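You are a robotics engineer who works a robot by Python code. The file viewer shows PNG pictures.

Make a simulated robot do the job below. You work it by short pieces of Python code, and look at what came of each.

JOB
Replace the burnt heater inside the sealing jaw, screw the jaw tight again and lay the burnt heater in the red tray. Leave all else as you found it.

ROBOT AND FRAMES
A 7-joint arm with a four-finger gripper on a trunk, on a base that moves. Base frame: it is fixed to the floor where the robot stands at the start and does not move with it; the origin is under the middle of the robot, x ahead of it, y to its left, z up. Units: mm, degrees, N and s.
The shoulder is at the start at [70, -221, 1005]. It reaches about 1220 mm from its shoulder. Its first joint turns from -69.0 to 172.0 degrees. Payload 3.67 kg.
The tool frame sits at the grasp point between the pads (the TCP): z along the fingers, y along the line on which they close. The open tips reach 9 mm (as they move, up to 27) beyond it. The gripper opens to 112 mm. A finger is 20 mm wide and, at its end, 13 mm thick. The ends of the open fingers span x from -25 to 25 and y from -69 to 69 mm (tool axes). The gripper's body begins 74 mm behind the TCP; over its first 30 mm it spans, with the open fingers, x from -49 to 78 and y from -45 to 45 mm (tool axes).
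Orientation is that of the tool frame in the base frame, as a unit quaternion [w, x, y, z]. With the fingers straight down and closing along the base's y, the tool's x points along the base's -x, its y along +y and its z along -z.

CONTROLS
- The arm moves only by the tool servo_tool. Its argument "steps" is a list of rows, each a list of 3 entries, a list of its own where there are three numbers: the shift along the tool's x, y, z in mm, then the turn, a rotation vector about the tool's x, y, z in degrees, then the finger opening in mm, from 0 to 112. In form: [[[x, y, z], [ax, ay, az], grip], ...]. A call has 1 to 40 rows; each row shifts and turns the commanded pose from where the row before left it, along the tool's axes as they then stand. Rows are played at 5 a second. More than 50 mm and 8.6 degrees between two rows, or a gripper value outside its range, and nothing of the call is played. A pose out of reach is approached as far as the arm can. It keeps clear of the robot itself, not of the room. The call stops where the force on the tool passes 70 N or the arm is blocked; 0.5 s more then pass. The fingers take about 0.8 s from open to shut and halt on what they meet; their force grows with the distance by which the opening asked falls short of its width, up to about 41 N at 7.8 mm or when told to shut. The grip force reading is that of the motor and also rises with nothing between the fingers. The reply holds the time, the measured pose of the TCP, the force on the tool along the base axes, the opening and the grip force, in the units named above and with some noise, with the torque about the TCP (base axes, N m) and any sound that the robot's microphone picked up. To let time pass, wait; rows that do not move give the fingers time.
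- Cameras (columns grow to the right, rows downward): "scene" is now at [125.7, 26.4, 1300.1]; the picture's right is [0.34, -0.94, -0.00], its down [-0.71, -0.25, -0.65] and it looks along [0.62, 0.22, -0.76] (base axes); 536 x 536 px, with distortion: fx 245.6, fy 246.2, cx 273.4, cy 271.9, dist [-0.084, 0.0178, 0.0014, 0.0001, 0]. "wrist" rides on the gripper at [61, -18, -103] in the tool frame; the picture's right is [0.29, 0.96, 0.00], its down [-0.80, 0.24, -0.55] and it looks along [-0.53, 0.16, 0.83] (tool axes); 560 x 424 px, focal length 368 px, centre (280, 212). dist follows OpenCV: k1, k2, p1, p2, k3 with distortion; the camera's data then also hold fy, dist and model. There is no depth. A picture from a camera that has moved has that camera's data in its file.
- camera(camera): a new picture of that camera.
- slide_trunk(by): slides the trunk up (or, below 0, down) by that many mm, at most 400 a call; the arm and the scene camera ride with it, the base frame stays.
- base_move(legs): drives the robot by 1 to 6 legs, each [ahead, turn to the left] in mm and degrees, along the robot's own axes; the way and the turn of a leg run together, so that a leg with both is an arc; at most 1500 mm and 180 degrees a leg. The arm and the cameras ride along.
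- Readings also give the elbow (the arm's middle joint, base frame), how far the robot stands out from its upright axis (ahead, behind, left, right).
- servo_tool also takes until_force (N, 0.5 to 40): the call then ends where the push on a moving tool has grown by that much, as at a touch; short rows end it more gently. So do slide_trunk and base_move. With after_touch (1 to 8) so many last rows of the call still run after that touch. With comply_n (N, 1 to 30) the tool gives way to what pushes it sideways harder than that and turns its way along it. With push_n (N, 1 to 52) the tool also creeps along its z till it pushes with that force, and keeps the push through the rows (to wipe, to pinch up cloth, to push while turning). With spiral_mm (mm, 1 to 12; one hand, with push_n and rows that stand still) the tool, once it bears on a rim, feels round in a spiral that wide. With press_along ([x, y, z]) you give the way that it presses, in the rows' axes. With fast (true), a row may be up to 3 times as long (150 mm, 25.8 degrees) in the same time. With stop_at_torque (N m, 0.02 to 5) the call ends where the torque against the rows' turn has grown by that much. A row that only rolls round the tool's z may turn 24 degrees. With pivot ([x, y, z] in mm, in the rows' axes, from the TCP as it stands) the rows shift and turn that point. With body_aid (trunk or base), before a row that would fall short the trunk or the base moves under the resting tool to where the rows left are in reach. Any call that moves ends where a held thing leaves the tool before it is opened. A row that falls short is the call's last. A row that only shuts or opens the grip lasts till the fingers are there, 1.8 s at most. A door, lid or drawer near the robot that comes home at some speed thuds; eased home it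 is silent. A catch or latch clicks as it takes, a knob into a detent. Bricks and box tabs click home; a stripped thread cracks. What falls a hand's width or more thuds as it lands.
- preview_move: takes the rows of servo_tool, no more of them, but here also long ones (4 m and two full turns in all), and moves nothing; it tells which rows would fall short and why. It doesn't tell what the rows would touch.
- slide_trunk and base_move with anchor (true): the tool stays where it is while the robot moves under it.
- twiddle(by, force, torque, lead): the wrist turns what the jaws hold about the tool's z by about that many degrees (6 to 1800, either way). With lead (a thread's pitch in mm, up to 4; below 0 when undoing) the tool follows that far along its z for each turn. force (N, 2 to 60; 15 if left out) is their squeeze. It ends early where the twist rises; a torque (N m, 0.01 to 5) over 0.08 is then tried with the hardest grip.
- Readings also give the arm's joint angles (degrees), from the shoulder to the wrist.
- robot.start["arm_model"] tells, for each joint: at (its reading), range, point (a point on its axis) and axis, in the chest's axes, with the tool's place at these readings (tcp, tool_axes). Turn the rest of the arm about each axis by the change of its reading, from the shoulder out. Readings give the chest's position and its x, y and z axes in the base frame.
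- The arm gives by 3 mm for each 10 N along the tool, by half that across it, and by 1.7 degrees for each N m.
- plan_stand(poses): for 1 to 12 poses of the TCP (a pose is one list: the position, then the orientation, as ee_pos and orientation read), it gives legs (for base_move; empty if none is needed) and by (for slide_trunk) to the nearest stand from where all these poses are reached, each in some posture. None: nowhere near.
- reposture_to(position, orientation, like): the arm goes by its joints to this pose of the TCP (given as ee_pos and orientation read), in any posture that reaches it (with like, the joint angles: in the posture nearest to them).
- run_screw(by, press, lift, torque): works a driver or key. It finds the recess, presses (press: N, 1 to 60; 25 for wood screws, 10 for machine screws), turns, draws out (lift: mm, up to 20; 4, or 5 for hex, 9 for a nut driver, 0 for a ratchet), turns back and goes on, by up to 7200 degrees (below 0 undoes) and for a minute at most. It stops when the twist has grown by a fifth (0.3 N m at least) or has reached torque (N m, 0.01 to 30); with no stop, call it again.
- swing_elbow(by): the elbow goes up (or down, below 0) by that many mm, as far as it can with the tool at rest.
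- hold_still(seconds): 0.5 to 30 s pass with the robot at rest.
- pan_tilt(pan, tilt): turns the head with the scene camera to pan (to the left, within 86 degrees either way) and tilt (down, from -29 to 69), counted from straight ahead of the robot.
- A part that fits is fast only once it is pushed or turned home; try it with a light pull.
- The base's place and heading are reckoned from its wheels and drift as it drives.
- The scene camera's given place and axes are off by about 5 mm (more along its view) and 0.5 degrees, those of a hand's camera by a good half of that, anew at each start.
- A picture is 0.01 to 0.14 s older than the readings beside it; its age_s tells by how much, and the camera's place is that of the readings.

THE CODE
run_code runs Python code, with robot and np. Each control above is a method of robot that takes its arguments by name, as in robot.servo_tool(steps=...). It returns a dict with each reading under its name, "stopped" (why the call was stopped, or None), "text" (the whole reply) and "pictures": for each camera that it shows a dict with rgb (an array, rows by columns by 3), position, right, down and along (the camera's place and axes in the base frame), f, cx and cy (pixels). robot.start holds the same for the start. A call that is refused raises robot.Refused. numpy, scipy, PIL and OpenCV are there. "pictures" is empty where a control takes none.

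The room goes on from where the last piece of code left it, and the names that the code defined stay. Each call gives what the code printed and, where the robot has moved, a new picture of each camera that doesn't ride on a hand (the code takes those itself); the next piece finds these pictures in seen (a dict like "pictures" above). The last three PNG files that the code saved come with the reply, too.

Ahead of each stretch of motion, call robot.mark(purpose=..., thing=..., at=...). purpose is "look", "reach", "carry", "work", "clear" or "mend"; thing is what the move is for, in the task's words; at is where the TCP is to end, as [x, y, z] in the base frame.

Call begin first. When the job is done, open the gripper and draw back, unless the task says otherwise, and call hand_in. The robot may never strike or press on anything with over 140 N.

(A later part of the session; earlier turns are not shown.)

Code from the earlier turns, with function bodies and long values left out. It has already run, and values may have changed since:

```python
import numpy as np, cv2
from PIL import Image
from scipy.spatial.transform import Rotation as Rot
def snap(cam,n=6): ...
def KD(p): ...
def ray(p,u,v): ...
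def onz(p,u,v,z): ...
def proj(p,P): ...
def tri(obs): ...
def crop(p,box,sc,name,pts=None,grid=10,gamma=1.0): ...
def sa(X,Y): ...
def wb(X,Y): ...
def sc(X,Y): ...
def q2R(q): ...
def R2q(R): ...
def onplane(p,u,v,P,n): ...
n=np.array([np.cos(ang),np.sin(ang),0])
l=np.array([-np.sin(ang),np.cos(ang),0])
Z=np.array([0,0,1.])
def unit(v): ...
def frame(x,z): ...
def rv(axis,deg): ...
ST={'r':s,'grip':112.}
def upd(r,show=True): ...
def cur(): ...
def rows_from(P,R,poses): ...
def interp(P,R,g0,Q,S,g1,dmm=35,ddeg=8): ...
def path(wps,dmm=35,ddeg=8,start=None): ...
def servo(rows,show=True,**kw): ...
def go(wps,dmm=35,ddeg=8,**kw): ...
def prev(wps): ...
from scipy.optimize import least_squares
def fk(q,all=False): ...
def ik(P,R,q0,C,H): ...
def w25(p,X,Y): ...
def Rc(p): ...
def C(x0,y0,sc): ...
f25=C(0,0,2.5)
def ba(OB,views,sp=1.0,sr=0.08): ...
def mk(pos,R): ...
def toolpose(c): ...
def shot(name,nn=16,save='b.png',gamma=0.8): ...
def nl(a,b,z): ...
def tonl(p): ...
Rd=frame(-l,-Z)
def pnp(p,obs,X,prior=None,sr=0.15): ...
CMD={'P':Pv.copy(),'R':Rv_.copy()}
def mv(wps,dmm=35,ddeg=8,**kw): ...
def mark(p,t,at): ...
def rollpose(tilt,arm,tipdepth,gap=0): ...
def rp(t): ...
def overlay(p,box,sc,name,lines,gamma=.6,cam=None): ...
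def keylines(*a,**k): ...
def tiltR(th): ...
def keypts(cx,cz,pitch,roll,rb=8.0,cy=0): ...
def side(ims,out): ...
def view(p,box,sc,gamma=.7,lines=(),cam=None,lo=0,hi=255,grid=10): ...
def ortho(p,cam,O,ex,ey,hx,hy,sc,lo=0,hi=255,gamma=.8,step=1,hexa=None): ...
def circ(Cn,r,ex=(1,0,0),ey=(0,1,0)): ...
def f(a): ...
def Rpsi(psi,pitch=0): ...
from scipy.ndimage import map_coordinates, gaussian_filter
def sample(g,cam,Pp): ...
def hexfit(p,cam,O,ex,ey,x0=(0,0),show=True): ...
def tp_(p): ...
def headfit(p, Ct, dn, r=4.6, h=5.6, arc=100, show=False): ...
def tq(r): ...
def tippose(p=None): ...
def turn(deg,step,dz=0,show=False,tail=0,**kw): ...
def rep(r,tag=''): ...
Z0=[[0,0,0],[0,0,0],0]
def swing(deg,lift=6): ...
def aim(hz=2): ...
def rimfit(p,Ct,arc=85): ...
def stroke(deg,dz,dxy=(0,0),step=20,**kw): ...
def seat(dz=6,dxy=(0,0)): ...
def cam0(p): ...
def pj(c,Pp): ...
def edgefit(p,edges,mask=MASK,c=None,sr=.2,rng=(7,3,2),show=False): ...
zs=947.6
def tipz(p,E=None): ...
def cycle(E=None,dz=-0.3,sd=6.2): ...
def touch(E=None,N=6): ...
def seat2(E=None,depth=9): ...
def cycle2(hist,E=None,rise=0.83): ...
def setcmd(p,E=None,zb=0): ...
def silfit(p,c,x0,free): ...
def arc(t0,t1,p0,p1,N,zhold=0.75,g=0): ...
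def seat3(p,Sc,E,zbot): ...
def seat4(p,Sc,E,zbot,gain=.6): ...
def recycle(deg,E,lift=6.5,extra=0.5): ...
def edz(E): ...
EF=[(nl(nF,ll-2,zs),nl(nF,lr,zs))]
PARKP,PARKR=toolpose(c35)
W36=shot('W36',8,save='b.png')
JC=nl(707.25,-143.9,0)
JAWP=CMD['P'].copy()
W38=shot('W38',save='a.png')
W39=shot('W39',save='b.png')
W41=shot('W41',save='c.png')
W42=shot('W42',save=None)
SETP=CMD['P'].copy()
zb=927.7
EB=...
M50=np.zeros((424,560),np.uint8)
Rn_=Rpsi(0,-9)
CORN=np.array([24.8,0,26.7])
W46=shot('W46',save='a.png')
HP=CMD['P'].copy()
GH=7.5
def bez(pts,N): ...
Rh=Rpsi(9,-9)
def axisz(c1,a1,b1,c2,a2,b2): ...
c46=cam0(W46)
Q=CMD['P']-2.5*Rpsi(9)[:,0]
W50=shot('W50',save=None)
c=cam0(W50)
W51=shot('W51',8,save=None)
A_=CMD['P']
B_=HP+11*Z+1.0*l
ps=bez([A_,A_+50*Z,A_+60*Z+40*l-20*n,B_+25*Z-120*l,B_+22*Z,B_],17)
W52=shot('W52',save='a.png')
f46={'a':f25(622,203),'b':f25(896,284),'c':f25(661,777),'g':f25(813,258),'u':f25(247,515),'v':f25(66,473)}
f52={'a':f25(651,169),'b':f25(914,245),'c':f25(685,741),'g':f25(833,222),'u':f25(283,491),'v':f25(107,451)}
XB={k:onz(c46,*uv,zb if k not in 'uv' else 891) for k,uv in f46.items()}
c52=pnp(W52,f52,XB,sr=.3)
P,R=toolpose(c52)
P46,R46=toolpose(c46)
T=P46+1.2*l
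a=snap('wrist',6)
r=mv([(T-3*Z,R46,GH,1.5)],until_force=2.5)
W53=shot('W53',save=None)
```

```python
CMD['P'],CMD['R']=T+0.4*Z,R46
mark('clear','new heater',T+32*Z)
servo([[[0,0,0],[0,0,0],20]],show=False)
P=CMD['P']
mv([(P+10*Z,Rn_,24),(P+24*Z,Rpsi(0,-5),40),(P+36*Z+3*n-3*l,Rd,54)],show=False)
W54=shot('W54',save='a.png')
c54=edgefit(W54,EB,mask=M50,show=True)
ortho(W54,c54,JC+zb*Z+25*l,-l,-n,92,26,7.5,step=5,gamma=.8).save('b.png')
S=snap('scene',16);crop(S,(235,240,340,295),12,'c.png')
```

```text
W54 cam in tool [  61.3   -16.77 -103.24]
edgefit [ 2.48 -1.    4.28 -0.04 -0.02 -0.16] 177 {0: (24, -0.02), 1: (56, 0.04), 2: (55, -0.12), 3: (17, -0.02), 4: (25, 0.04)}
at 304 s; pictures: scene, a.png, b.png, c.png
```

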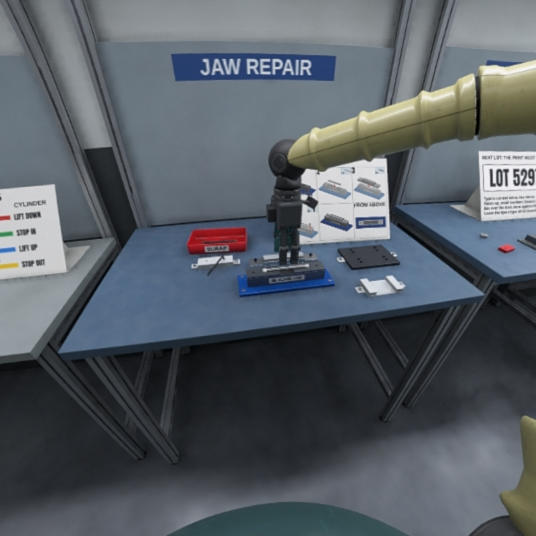

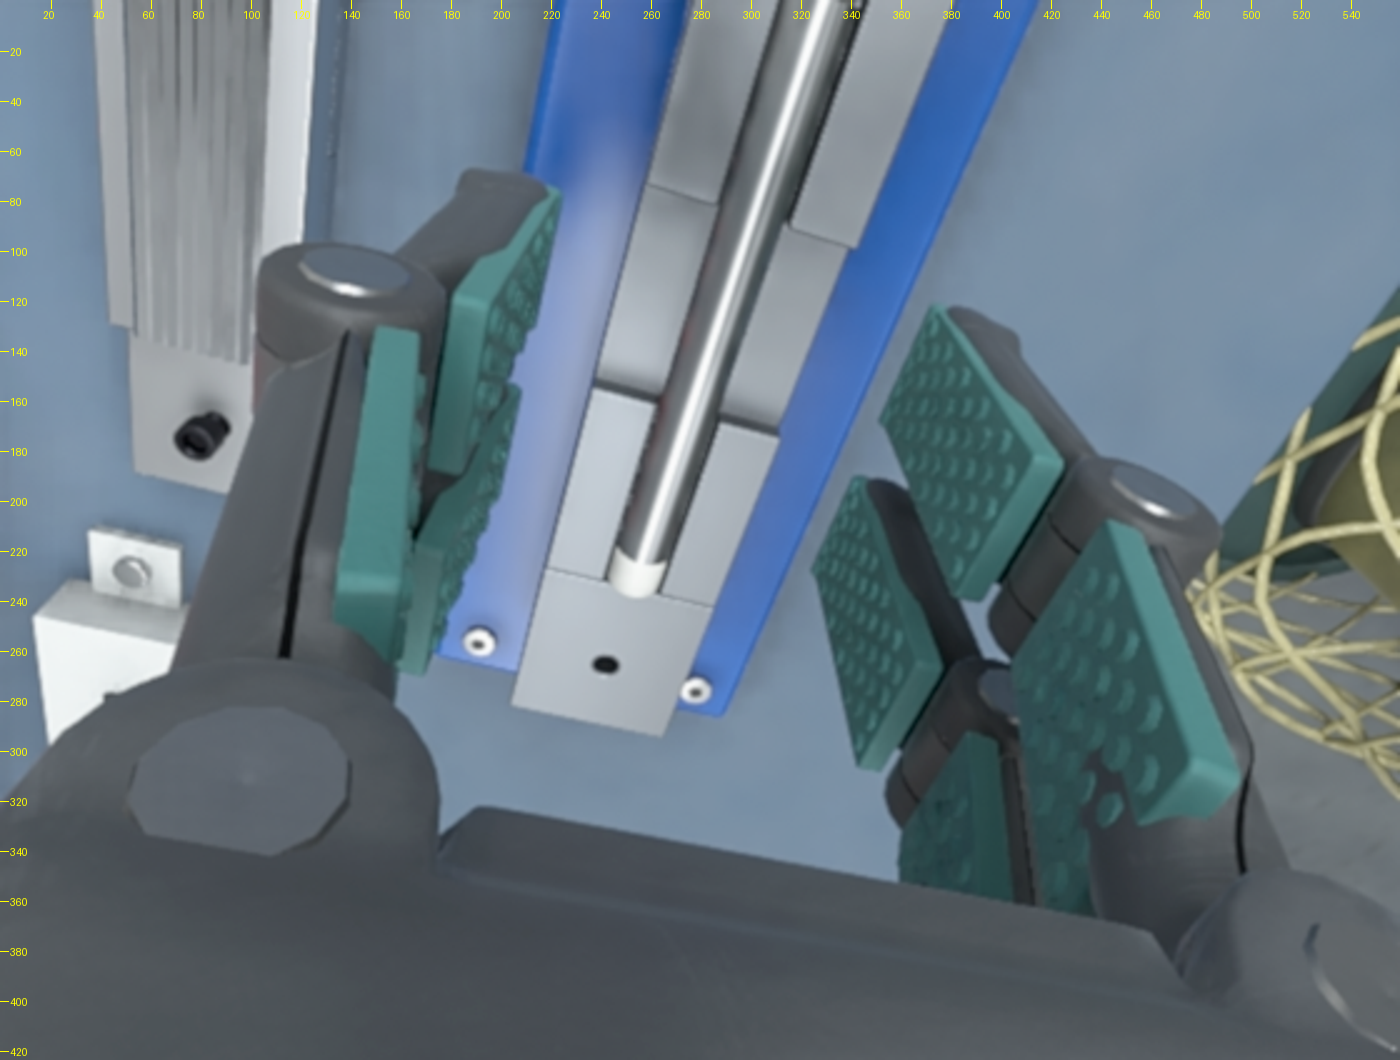

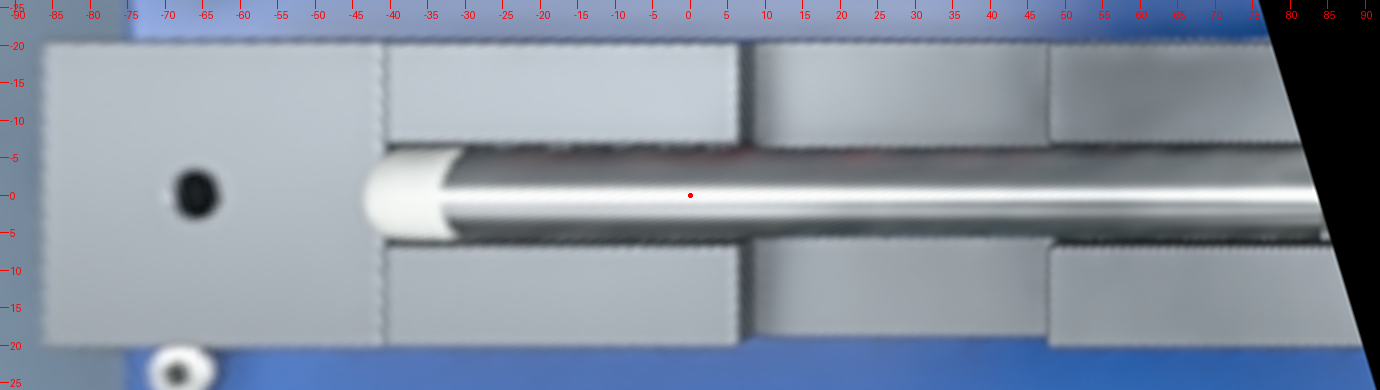

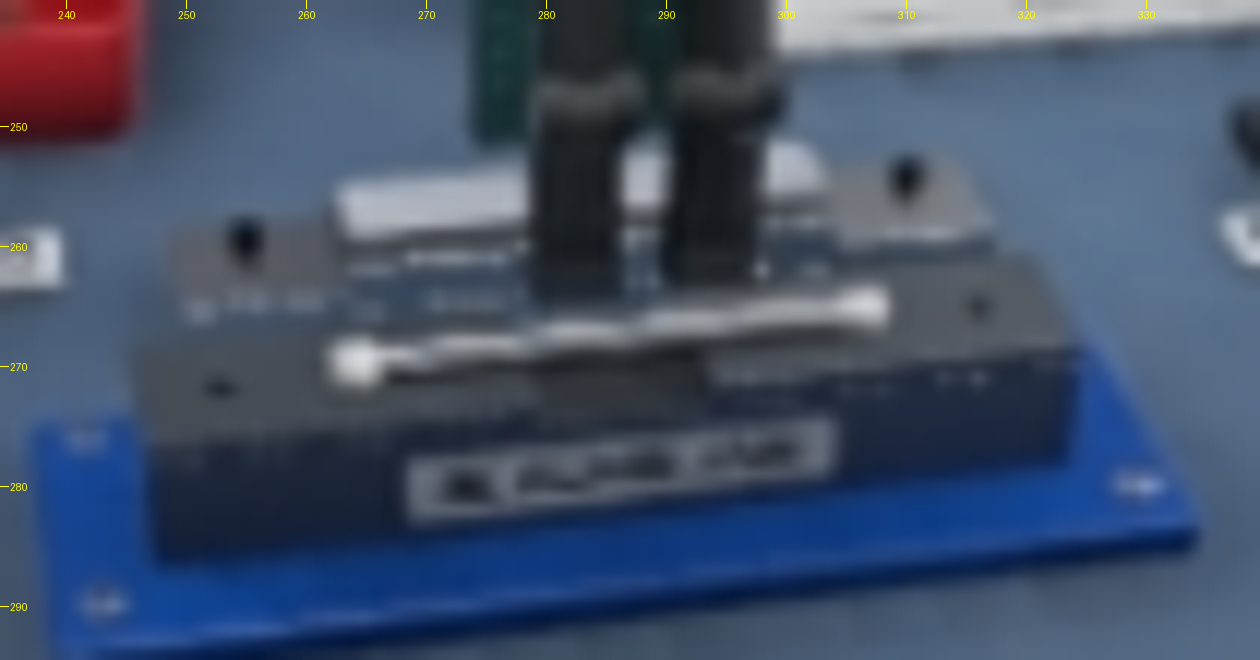

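```python
print(CMD, tonl(CMD['P']))
print(tonl(SETP), tonl(JAWP), tonl(PARKP))
print(ST['r']['text'])
```

```text
{'P': array([716.43, 119.4 , 990.67]), 'R': array([[ 0.36, -0.93, -0.  ],
       [-0.93, -0.36, -0.  ],
       [ 0.  ,  0.  , -1.  ]])} [ 711.63 -145.27  990.67]
[ 811.63 -158.81  908.17] [ 708.25 -145.1   957.5 ] [817.15  38.14 925.22]
t: 304.2
ee_pos: [715.3, 119.6, 989.1]
orientation: [-0.001, 0.826, -0.563, 0.0]
wrist_force: [0.4, 0.1, 0.4]
moment: [-0.03, 0.0, 0.02]
width: 53.8
grip_force: 0.0
joint angles: [142.4, 31.1, 43.2, 105.0, -49.5, -70.3, -42.1]
elbow: [523.9, -301.5, 1350.6]
joints allow a turn about the tool's z of: [240.0, -140.0]
trunk travel left (down, up): [-451.0, 389.0]
robot x, y, heading: [7.6, 4.2, 21.3]
stands out: [763.0, 280.0, 300.0, 564.0]
chest position: [10.4, -0.0, 1003.6]
chest axes: [[0.9318, 0.3629, -0.0003], [-0.3629, 0.9318, 0.0005], [0.0005, -0.0004, 1.0]]
head pan, tilt: [-10.1, 35.0]
at 304 s; pictures: none, as the robot has not moved
```

```python
im=np.vstack([np.hstack([W38['rgb'],W39['rgb']]),np.hstack([W41['rgb'],W42['rgb']]),np.hstack([W54['rgb'],W36['rgb']])])
Image.fromarray(im).save('ref.png')
s=robot.camera(camera='scene')['pictures']['scene'];Image.fromarray(s['rgb']).resize((1072,1072),Image.BICUBIC).save('s.png')
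for k in ['W38','W39','W41','W42','W54','W36']:
    P,R=tp_(globals()[k]);print(k,tonl(P),np.degrees(Rot.from_matrix(Rd.T@R).as_rotvec()))
```

```text
W38 [ 704.74 -143.12  958.74] [-0.08 -0.03 -0.18]
W39 [ 705.13 -142.63  974.12] [-0.05 -0.01 -0.02]
W41 [ 812.15 -160.12  911.6 ] [-0.06  0.1  -0.  ]
W42 [ 811.63 -158.81  908.17] [-0.21  0.08  0.  ]
W54 [ 709.33 -145.9   991.33] [-0.16 -0.08 -0.47]
W36 [815.96  40.54 927.34] [ -0.24   0.34 -60.23]
at 304 s; pictures: ref.png, s.png
```

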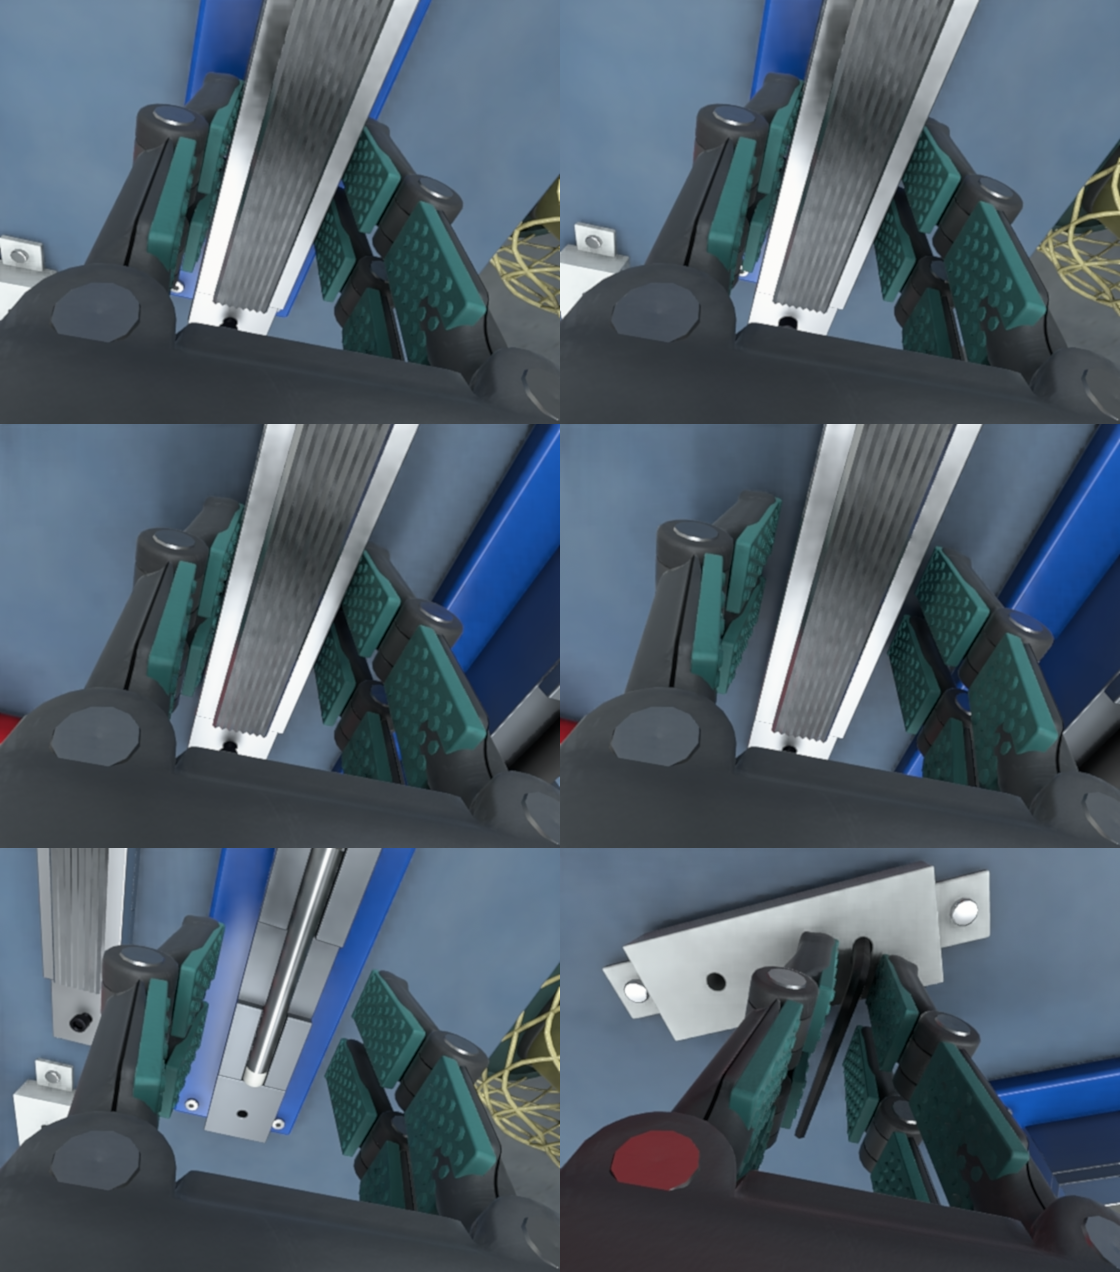

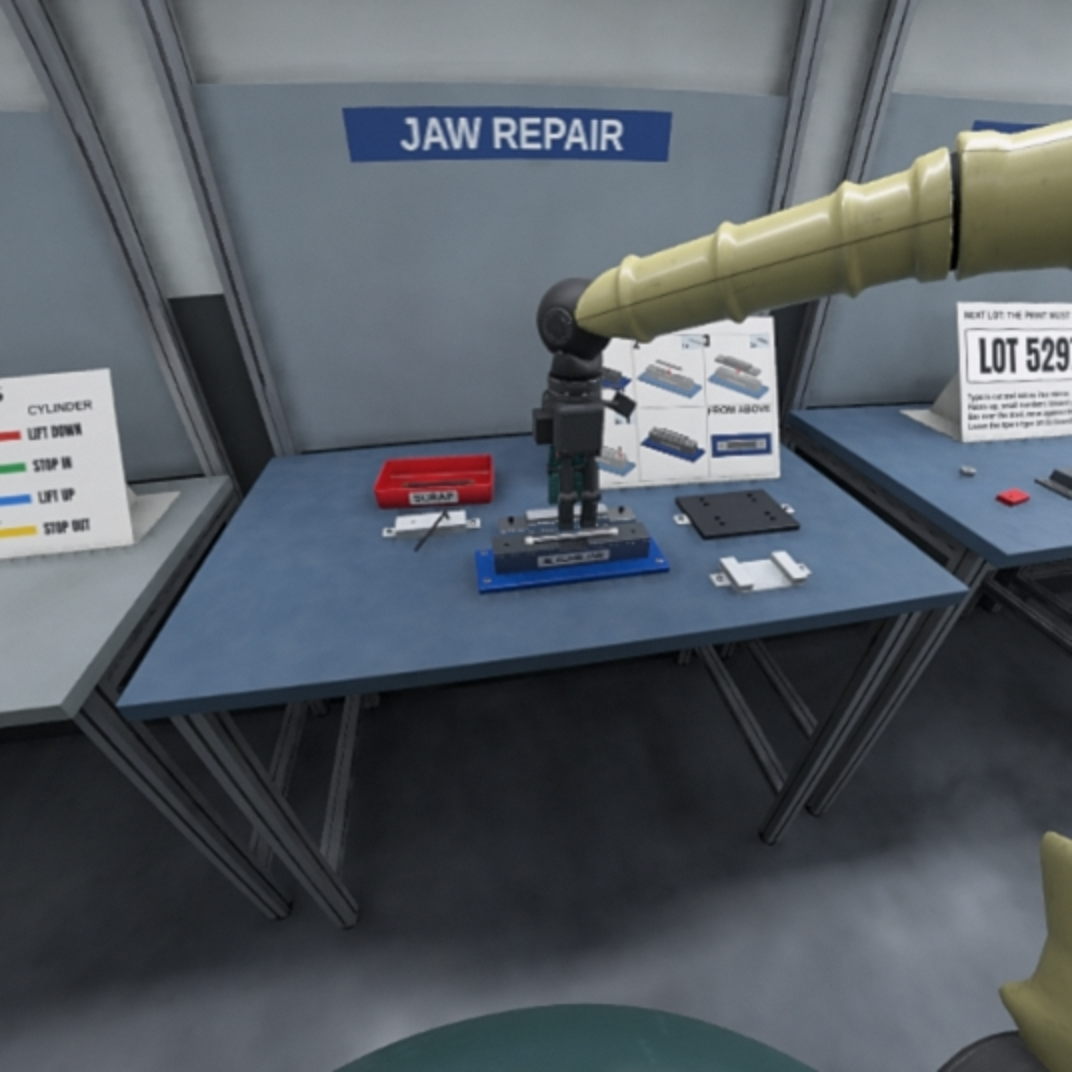

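```python
setcmd(W54)
mark('reach','upper half of the sealing jaw',SETP)
P0=CMD['P'].copy()
pts=bez([P0,SETP*[1,1,0]+Z*990-n*10,SETP+Z*60,SETP],8)
r=mv([(p,Rd,56) for p in pts],dmm=40)
W55=shot('W55',12,save=None)
P,R=tp_(W55);print(tonl(P),np.degrees(Rot.from_matrix(Rd.T@R).as_rotvec()))
side([view(W42,(150,0,450,360),2.5,gamma=1,grid=20),view(W55,(150,0,450,360),2.5,gamma=1,grid=20)],'a.png')
```

```text
{'t': 306.3, 'ee_pos': [815.0, 145.5, 906.0], 'orientation': [0.0, 0.823, -0.568, 0.0], 'wrist_force': [0.3, 0.1, -0.3], 'moment': [0.03, 0.01, -0.03], 'width': 56.2, 'grip_force': 0.0, 'joint angles': [130.9, 27.2, 42.0, 92.3, -52.1, -67.3, -48.0], 'stopped': None}
   >> ["joints allow a turn about the tool's z of: [260.0, -130.0]"]
W55 cam in tool [  61.87  -18.45 -103.4 ]
[ 813.36 -158.01  908.4 ] [-0.15 -0.05  0.02]
at 306 s; pictures: scene, a.png
```

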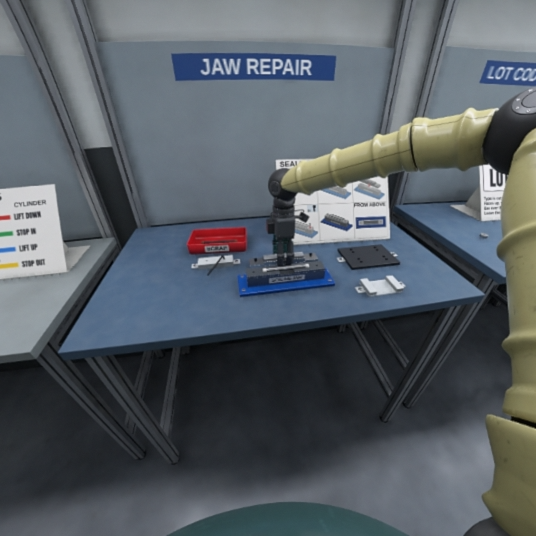

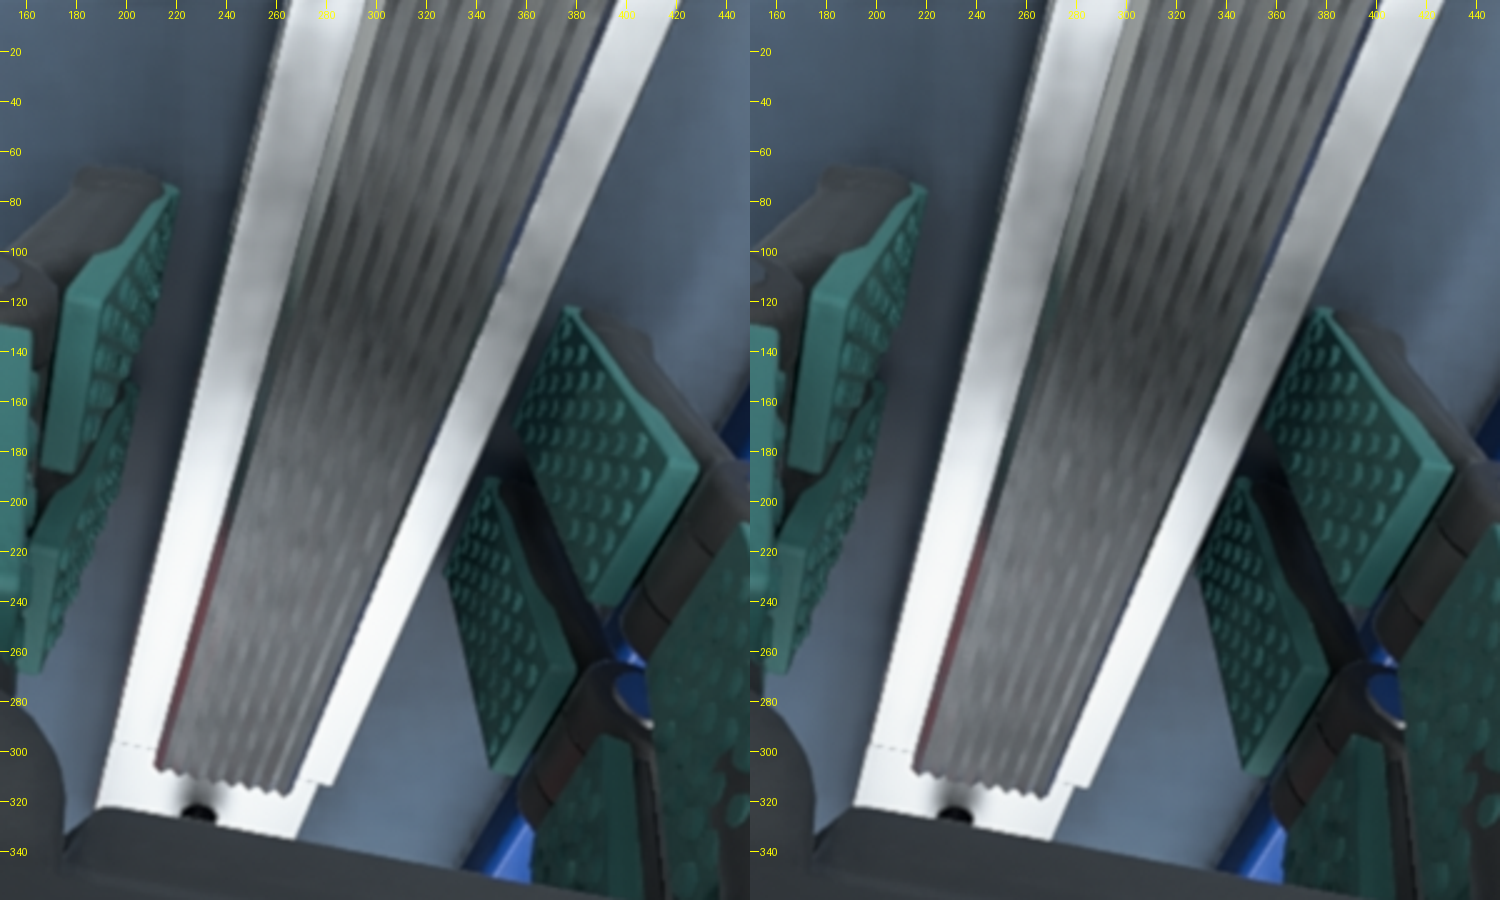

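```python
Pg=CMD['P']-n*1.3
r=mv([(Pg,Rd,44),(Pg,Rd,0)])
W56=shot('W56',12,save=None)
if 38<r['width']<42:
    HOV=tp_(W39)[0]+Z*1.5+n*0.5-l*0.5
    mark('carry','upper half of the sealing jaw',JAWP)
    pts=bez([Pg,Pg+Z*75,nl(775,-152,1008),HOV+Z*22,HOV],14)
    print(np.round([tonl(p) for p in pts],0))
    r=mv([(p,Rd,0) for p in pts]+[(HOV,Rd,0)]*2,dmm=30)
    W57=shot('W57',16,save=None)
    P,R=tp_(W57);print(tonl(P),np.degrees(Rot.from_matrix(Rd.T@R).as_rotvec()))
    side([view(W39,(0,0,450,360),2,gamma=1,grid=20),view(W57,(0,0,450,360),2,gamma=1,grid=20)],'a.png')
```

```text
{'t': 307.6, 'ee_pos': [813.9, 144.9, 907.2], 'orientation': [0.0, 0.824, -0.567, -0.001], 'wrist_force': [-0.7, 0.1, 3.1], 'moment': [0.36, 0.45, 0.16], 'width': 40.1, 'grip_force': 40.8, 'joint angles': [131.1, 27.2, 41.9, 92.4, -51.9, -67.4, -48.0], 'stopped': None}
   >> ["joints allow a turn about the tool's z of: [260.0, -130.0]"]
W56 cam in tool [  62.84  -18.5  -103.42]
[[ 810. -159.  920.]
 [ 808. -158.  934.]
 [ 805. -158.  949.]
 [ 799. -157.  963.]
 [ 790. -155.  975.]
 [ 778. -153.  985.]
 [ 764. -151.  991.]
 [ 750. -149.  994.]
 [ 736. -147.  994.]
 [ 724. -146.  991.]
 [ 715. -144.  988.]
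 [ 709. -144.  983.]
 [ 706. -143.  979.]
 [ 706. -143.  976.]]
{'t': 311.7, 'ee_pos': [708.5, 120.6, 974.1], 'orientation': [-0.003, 0.823, -0.568, 0.002], 'wrist_force': [0.7, 0.4, -10.4], 'moment': [0.05, -0.06, 0.02], 'width': 40.1, 'grip_force': 40.4, 'joint angles': [142.1, 30.8, 42.6, 106.4, -50.2, -68.5, -40.5], 'stopped': None}
   >> ['mean force: [-0.17, 0.01, -11.33]', "joints allow a turn about the tool's z of: [240.0, -140.0]"]
W57 cam in tool [  62.21  -20.13 -103.16]
[ 706.17 -143.42  976.37] [-0.   -0.07 -0.01]
at 312 s; pictures: scene, a.png
```

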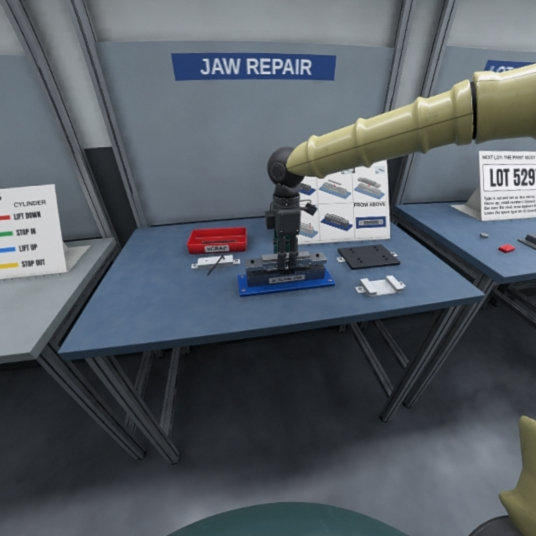

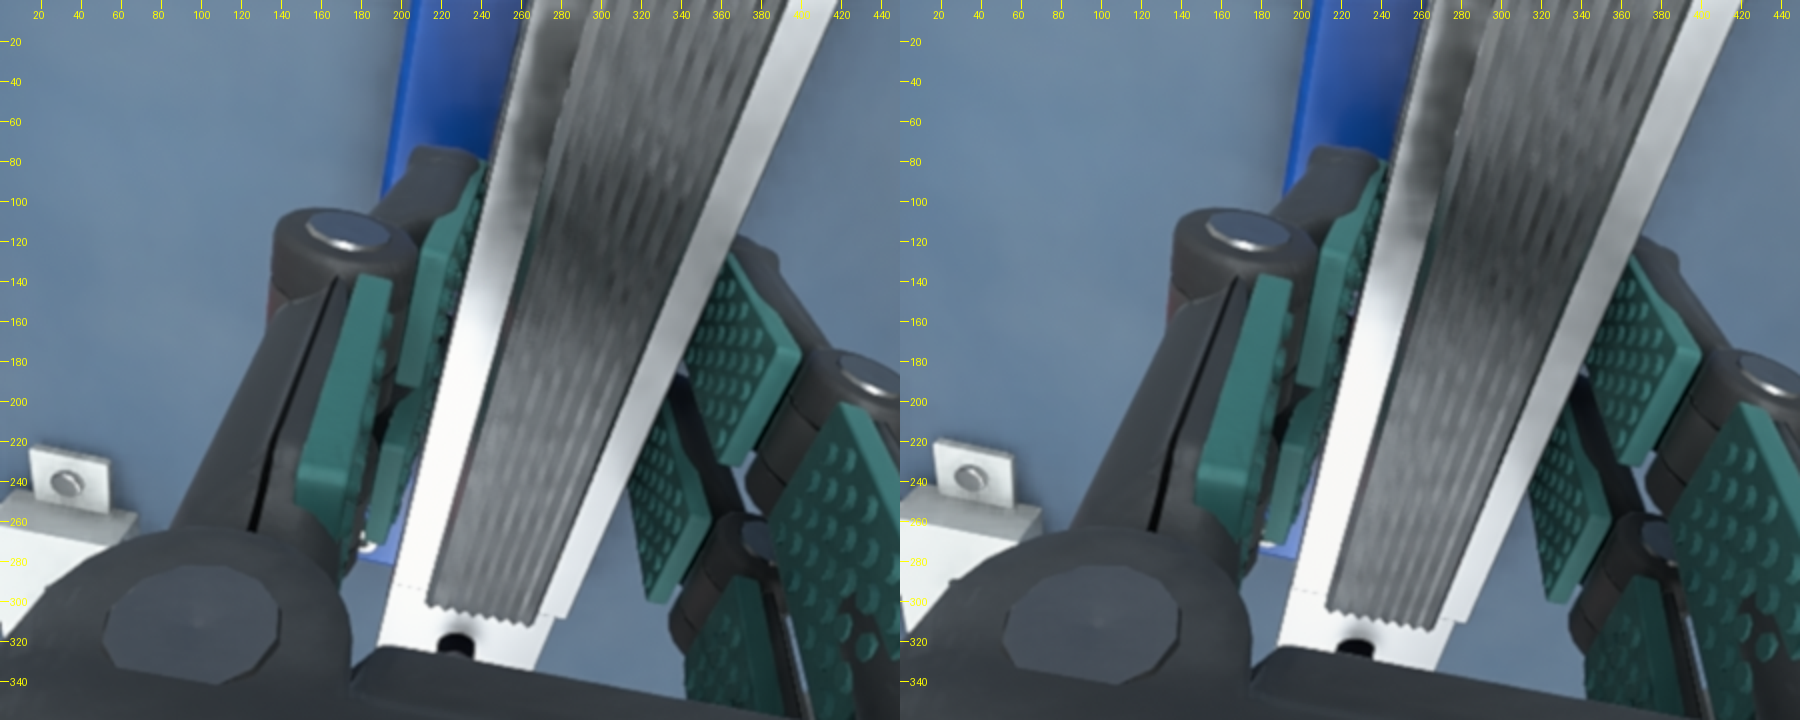

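```python
print([ (tonl(a),tonl(b)) for a,b in EB]); print([ (tonl(a),tonl(b)) for a,b in EF])
def shift(pa,pb,box,init=(0,0),R_=14):
    x0,y0,x1,y1=box;A=pa['rgb'].astype(float)[y0:y1,x0:x1];B=pb['rgb'].astype(float);yy,xx=np.mgrid[y0:y1,x0:x1]
    def f(x):
        cx,cy=(x0+x1-1)/2,(y0+y1-1)/2;s=x[2] if len(x)>2 else 1
        S=np.stack([map_coordinates(B[...,k],[cy+(yy-cy)*s+x[1],cx+(xx-cx)*s+x[0]],order=1) for k in range(3)],-1)
        return ((S-S.mean())/S.std()-(A-A.mean())/A.std()).ravel()
    _,a,b=min(((f([init[0]+i,init[1]+j])**2).mean(),init[0]+i,init[1]+j) for i in range(-R_,R_+1) for j in range(-R_,R_+1))
    o=least_squares(f,[a+.1,b+.1],diff_step=None,x_scale=1);return o.x,(o.fun**2).mean()
for k in ['W39','W41','W42','W55','W56','W57']:
    p=globals()[k];print(k,'ribL',shift(W38,p,(207,295,225,312),R_=6),'ribR',shift(W38,p,(255,303,274,320),R_=6))
def rowedge(p,v,u0,u1):
    g=p['rgb'].astype(float)[v-1:v+2].mean(0);gr=np.linalg.norm(g[2:]-g[:-2],axis=1);i=u0+gr[u0-1:u1-1].argmax();a,b,c=gr[i-2],gr[i-1],gr[i];return round(i+.5*(a-c)/(a-2*b+c),2)
for k in ['W38','W39','W41','W56','W57']:
    p=globals()[k];print(k,[rowedge(p,10,260,270),rowedge(p,10,408,420),rowedge(p,160,222,232),rowedge(p,160,345,354),rowedge(p,290,190,200),rowedge(p,290,286,296)],'blue',rowedge(p,10,190,212),rowedge(p,90,180,198))
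side([view(p,(160,260,310,340),4,gamma=1) for p in (W38,W39,W57)],'a.png')
side([view(p,(0,200,100,290),6,gamma=1) for p in (W38,W39,W57)],'b.png')
```

```text
[(array([687.2, -32.7, 927.7]), array([727.3, -32.7, 927.7])), (array([727.3, -32.7, 927.7]), array([ 727.3, -120. ,  927.7])), (array([687.2, -32.7, 927.7]), array([ 687.2, -120. ,  927.7])), (array([ 727.3, -168. ,  927.7]), array([ 727.3, -255.1,  927.7])), (array([ 687.2, -168. ,  927.7]), array([ 687.2, -255.1,  927.7])), (array([ 687.2, -255.1,  927.7]), array([ 727.3, -255.1,  927.7]))]
[(array([727.3, -79.2, 947.6]), array([ 727.3, -210.4,  947.6]))]
W39 ribL (array([-0.08, -0.08]), np.float64(0.008646884167780606)) ribR (array([-0.01, -0.01]), np.float64(0.002947831047969786))
W41 ribL (array([-0.13, -0.11]), np.float64(0.008981491285266069)) ribR (array([-0.15, -0.09]), np.float64(0.013552991623302993))
W42 ribL (array([-1.15,  4.92]), np.float64(0.014547510539000991)) ribR (array([-0.46,  5.  ]), np.float64(0.00975078986448804))
W55 ribL (array([1.92, 6.  ]), np.float64(0.029870014412456427)) ribR (array([2.26, 6.  ]), np.float64(0.01360956160122676))
W56 ribL (array([-0.27,  2.3 ]), np.float64(0.03631120394734212)) ribR (array([0.  , 2.23]), np.float64(0.0076726767101349454))
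W57 ribL (array([-0.19,  2.35]), np.float64(0.012134262084921727)) ribR (array([0.08, 2.33]), np.float64(0.007201666538479773))
W38 [np.float64(264.06), np.float64(413.95), np.float64(227.26), np.float64(348.34), np.float64(196.07), np.float64(290.75)] blue 198.62 186.22
W39 [np.float64(264.18), np.float64(413.85), np.float64(227.26), np.float64(348.33), np.float64(196.06), np.float64(290.52)] blue 203.54 190.88
W41 [np.float64(264.11), np.float64(413.92), np.float64(227.31), np.float64(348.16), np.float64(195.95), np.float64(290.58)] blue 197.96 198.83
W56 [np.float64(264.16), np.float64(415.87), np.float64(227.78), np.float64(349.73), np.float64(196.11), np.float64(291.88)] blue 190.12 198.55
W57 [np.float64(264.6), np.float64(415.89), np.float64(227.72), np.float64(349.89), np.float64(196.25), np.float64(291.79)] blue 204.7 191.88
at 312 s; pictures: a.png, b.png
```

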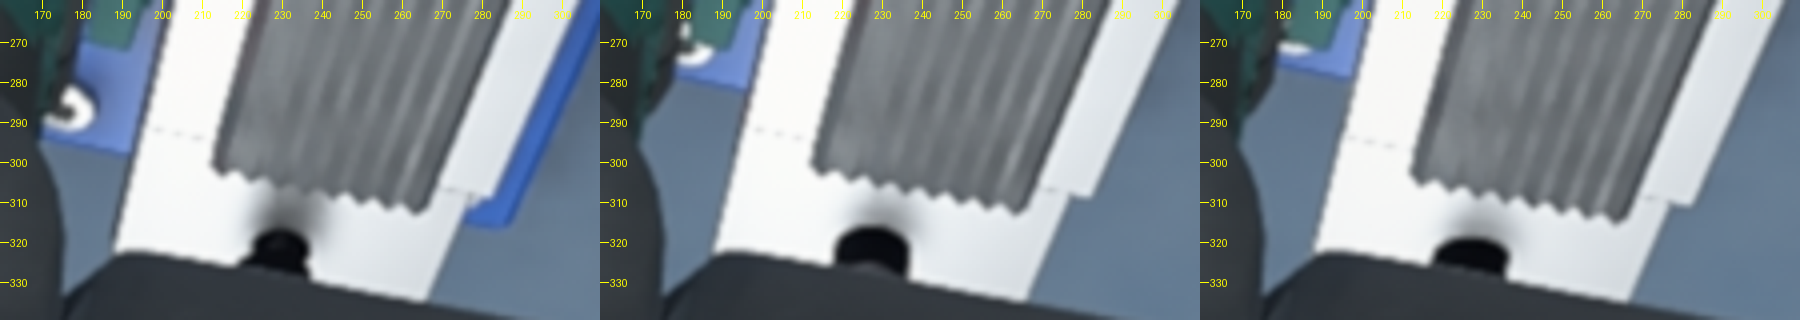

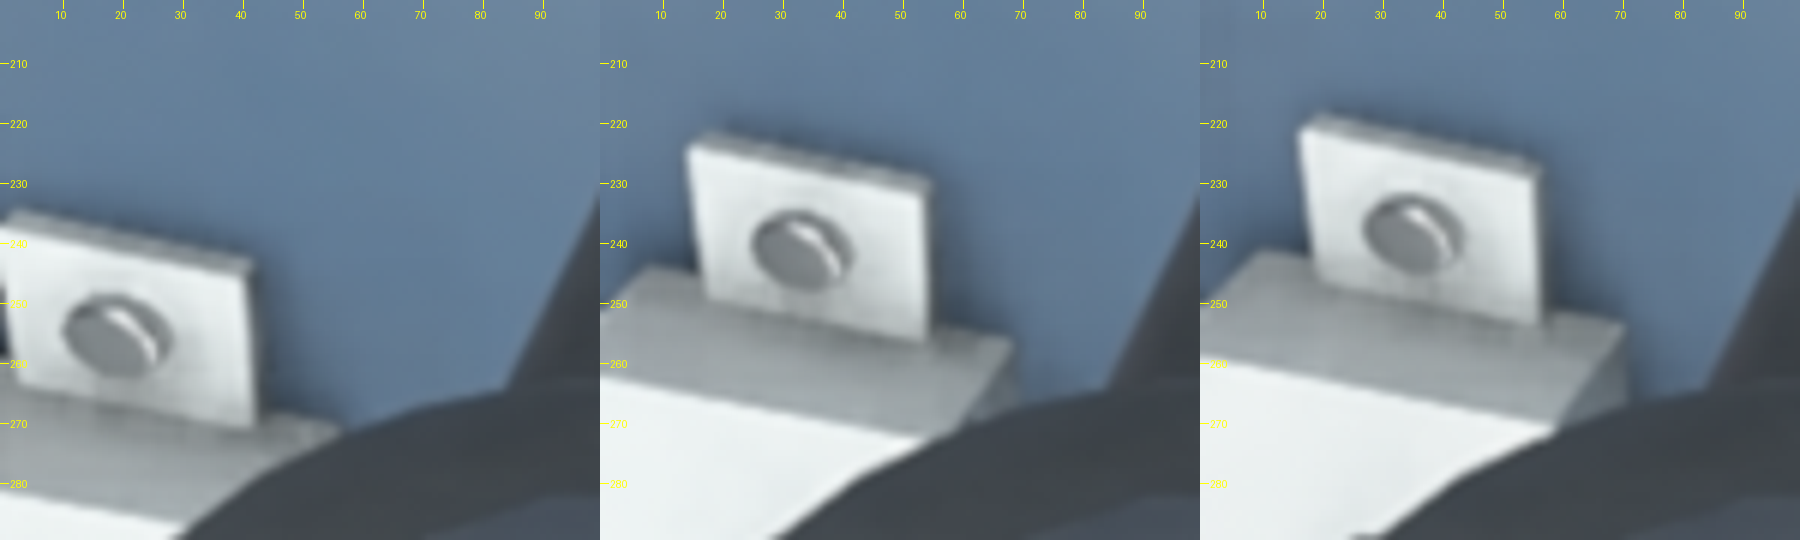

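```python
c38=cam0(W38);P38,R38=toolpose(c38)
def coledge(p,u,v0,v1):
    g=p['rgb'].astype(float)[:,u-1:u+2].mean(1);gr=np.linalg.norm(g[2:]-g[:-2],axis=1);i=v0+gr[v0-1:v1-1].argmax();a,b,c=gr[i-2],gr[i-1],gr[i];return round(i+.5*(a-c)/(a-2*b+c),2)
def lineres(c,A_,B_,uv):
    a,b=proj(c,[A_,B_]);d=unit(b-a);return (np.array(uv)-a)@np.array([d[1],-d[0]])
# in hand
Lf=[onz(c38,264.1,10,zs),onz(c38,196.07,290,zs)];Ln=[onz(c38,413.9,10,zs),onz(c38,290.6,290,zs)]
rb=[onz(c38,216,303,953),onz(c38,265,312,953)]
def inhand(p):
    s1=shift(W38,p,(207,295,225,312),R_=6)[0];s2=shift(W38,p,(255,303,274,320),R_=6)[0]
    ef=[(rowedge(p,10,260,270),10),(rowedge(p,290,190,200),290)];en=[(rowedge(p,10,408,420),10),(rowedge(p,290,286,296),290)]
    def f(x):
        T=lambda q:JC+[0,0,0]+rv(Z,x[3])@(q-JC)+x[0]*n+x[1]*l+x[2]*Z
        return np.r_[[lineres(c38,T(Lf[0]),T(Lf[1]),e) for e in ef],[lineres(c38,T(Ln[0]),T(Ln[1]),e) for e in en],(proj(c38,[T(q) for q in rb])-[[216,303]+s1,[265,312]+s2]).ravel()]
    o=least_squares(f,np.zeros(4));print('in hand n,l,z,yaw',o.x,o.fun);return o.x
ih=inhand(W57)
zbl=888
tab=onz(c38,21,255,881.5);Bl=[onz(c38,198.62,10,zbl),onz(c38,186.22,90,zbl)]
e0=onz(c38,184,coledge(W38,184,293,302),zbl);Be=[e0,e0+n*10]
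def world(p):
    c=cam0(p);u=proj(c,tab)[0];s=shift(W38,p,(5,240,38,271),init=np.round(u-[21,255]),R_=4)[0]
    eb=[]
    for v in (10,90):
        a,b=proj(c,Bl);u_=int(a[0]+(b[0]-a[0])*(v-a[1])/(b[1]-a[1]));eb.append((rowedge(p,v,u_-5,u_+4),v))
    q=proj(c,e0)[0];ee=(int(q[0]),coledge(p,int(q[0]),int(q[1])-2,int(q[1])+5))
    def f(x):
        k=dict(c);k['position']=c['position']+x[0]*n+x[1]*l+x[2]*Z
        return np.r_[(proj(k,tab)[0]-([21,255]+s))/.3,[lineres(k,Bl[0],Bl[1],e)/.3 for e in eb],lineres(k,Be[0],Be[1],ee)/.4,x/1.0]
    o=least_squares(f,np.zeros(3));d=tonl(toolpose(c)[0])-tonl(P38);print('reading',d,'corr',o.x,'res',o.fun,'=>',d+o.x);return d+o.x
world(W39);w=world(W57);print('part offset from seat',w+ih[:3])
```

```text
in hand n,l,z,yaw [-0.12  0.14  1.17 -0.01] [ 0.02 -0.05 -0.02  0.   -0.02 -0.01 -0.02  0.  ]
reading [ 0.39  0.5  15.38] corr [-0.65 -1.16  0.41] res [-0.57 -0.64 -0.41 -0.19 -0.57 -0.65 -1.16  0.41] => [-0.27 -0.67 15.79]
reading [ 1.43 -0.3  17.63] corr [-1.61  0.13  0.29] res [-0.02 -0.55 -0.16 -0.17 -0.87 -1.61  0.13  0.29] => [-0.18 -0.16 17.93]
part offset from seat [-0.3  -0.03 19.09]
at 312 s; pictures: none, as the robot has not moved
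```

```python
rows=[[[0,-0.3,4],[0,0,0],0]]+[[[0,0,4],[0,0,0],0]]*2+[[[0,0,2.5],[0,0,0],0]]*2+[[[0,0,1.2],[0,0,0],0]]*6
r=servo(rows,until_force=8)
W58=shot('W58',16,save=None)
ih=inhand(W58);w=world(W58);print('part offset from seat',w+ih[:3])
side([view(W38,(0,0,450,360),2,gamma=1,grid=20),view(W58,(0,0,450,360),2,gamma=1,grid=20)],'a.png')
side([view(p,(160,260,310,340),5,gamma=1) for p in (W38,W58)],'b.png')
```

```text
{'t': 314.2, 'ee_pos': [711.6, 123.7, 955.9], 'orientation': [-0.002, 0.823, -0.568, 0.001], 'wrist_force': [0.6, 0.7, -10.8], 'moment': [0.05, 0.02, -0.01], 'width': 40.1, 'grip_force': 41.2, 'joint angles': [140.8, 30.8, 42.4, 107.0, -51.5, -67.3, -39.8], 'stopped': "stopped in row 10: the force on the tool changed by as much as was asked; the commanded pose now lies on the row's line, as far along as the tool got"}
   >> ["joints allow a turn about the tool's z of: [240.0, -140.0]", "stopped in row 10: the force on the tool changed by as much as was asked; the commanded pose now lies on the row's line, as far along as the tool got"]
W58 cam in tool [  62.32  -16.89 -102.87]
in hand n,l,z,yaw [-0.1   0.09  1.22 -0.03] [-0.01  0.05  0.01  0.06  0.04 -0.04  0.07  0.08]
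reading [ 2.36  1.04 -1.12] corr [-1.12  0.71 -0.34] res [ 0.28  0.29  0.34 -0.27  0.21 -1.12  0.71 -0.34] => [ 1.23  1.75 -1.46]
part offset from seat [ 1.14  1.84 -0.25]
at 314 s; pictures: scene, a.png, b.png
```

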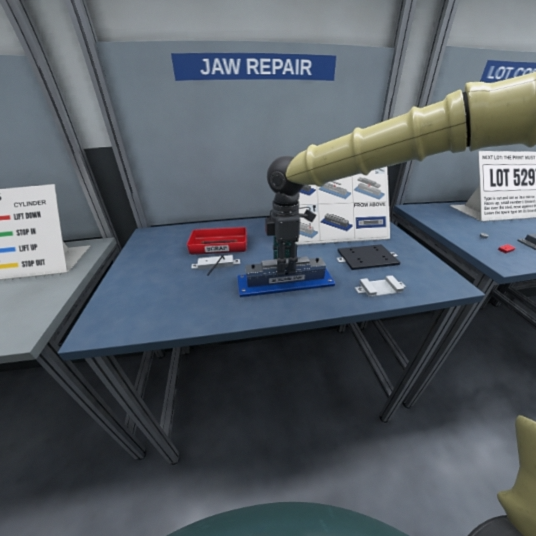

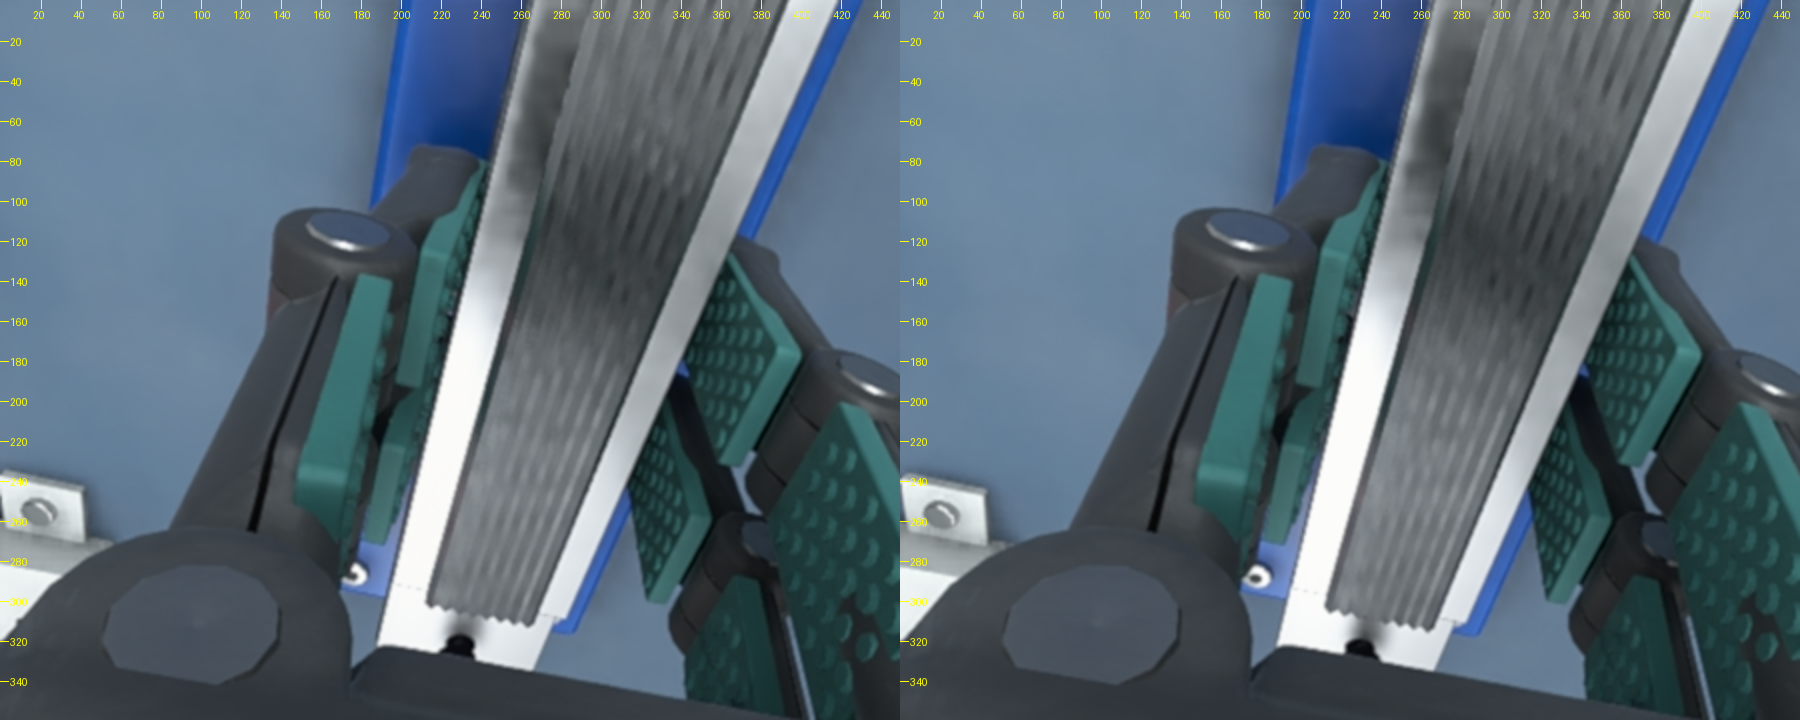

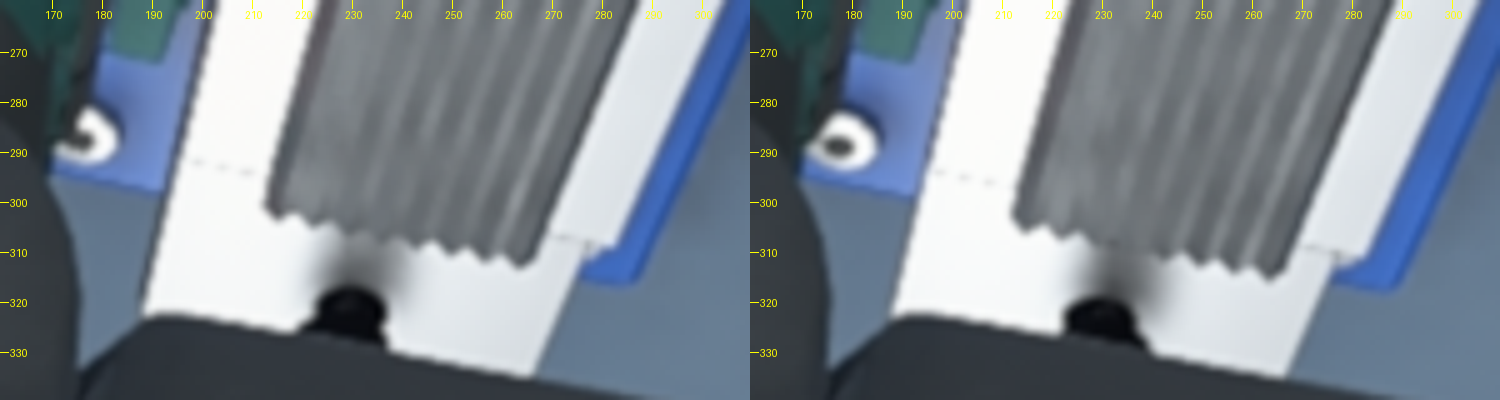

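```python
r=servo([[[1.6,1.0,0],[0,0,0],0],Z0,Z0])
W59=shot('W59',16,save=None)
ih=inhand(W59);w=world(W59);print('part offset from seat',w+ih[:3],np.degrees(Rot.from_matrix(R38.T@tp_(W59)[1]).as_rotvec()))
side([view(p,(160,260,310,340),5,gamma=1) for p in (W38,W59)],'b.png')
```

```text
{'t': 314.9, 'ee_pos': [709.9, 120.4, 956.3], 'orientation': [-0.002, 0.823, -0.568, 0.001], 'wrist_force': [1.8, 0.8, -10.4], 'moment': [0.03, -0.04, 0.11], 'width': 40.1, 'grip_force': 40.6, 'joint angles': [140.9, 31.0, 42.3, 107.2, -51.6, -67.3, -39.9], 'stopped': None}
   >> ['mean force: [0.11, 0.08, -10.36]', "joints allow a turn about the tool's z of: [240.0, -140.0]"]
W59 cam in tool [  61.69  -20.02 -101.65]
in hand n,l,z,yaw [-0.1   0.12  1.19 -0.03] [-0.    0.05  0.    0.08  0.05 -0.04  0.06  0.08]
reading [ 2.92 -0.72 -1.9 ] corr [-1.3   2.22 -1.6 ] res [ 1.45 -0.08  8.27 -8.36 -0.71 -1.3   2.22 -1.6 ] => [ 1.62  1.5  -3.5 ]
part offset from seat [ 1.52  1.62 -2.3 ] [0.11 0.07 0.19]
at 315 s; pictures: scene, b.png
```

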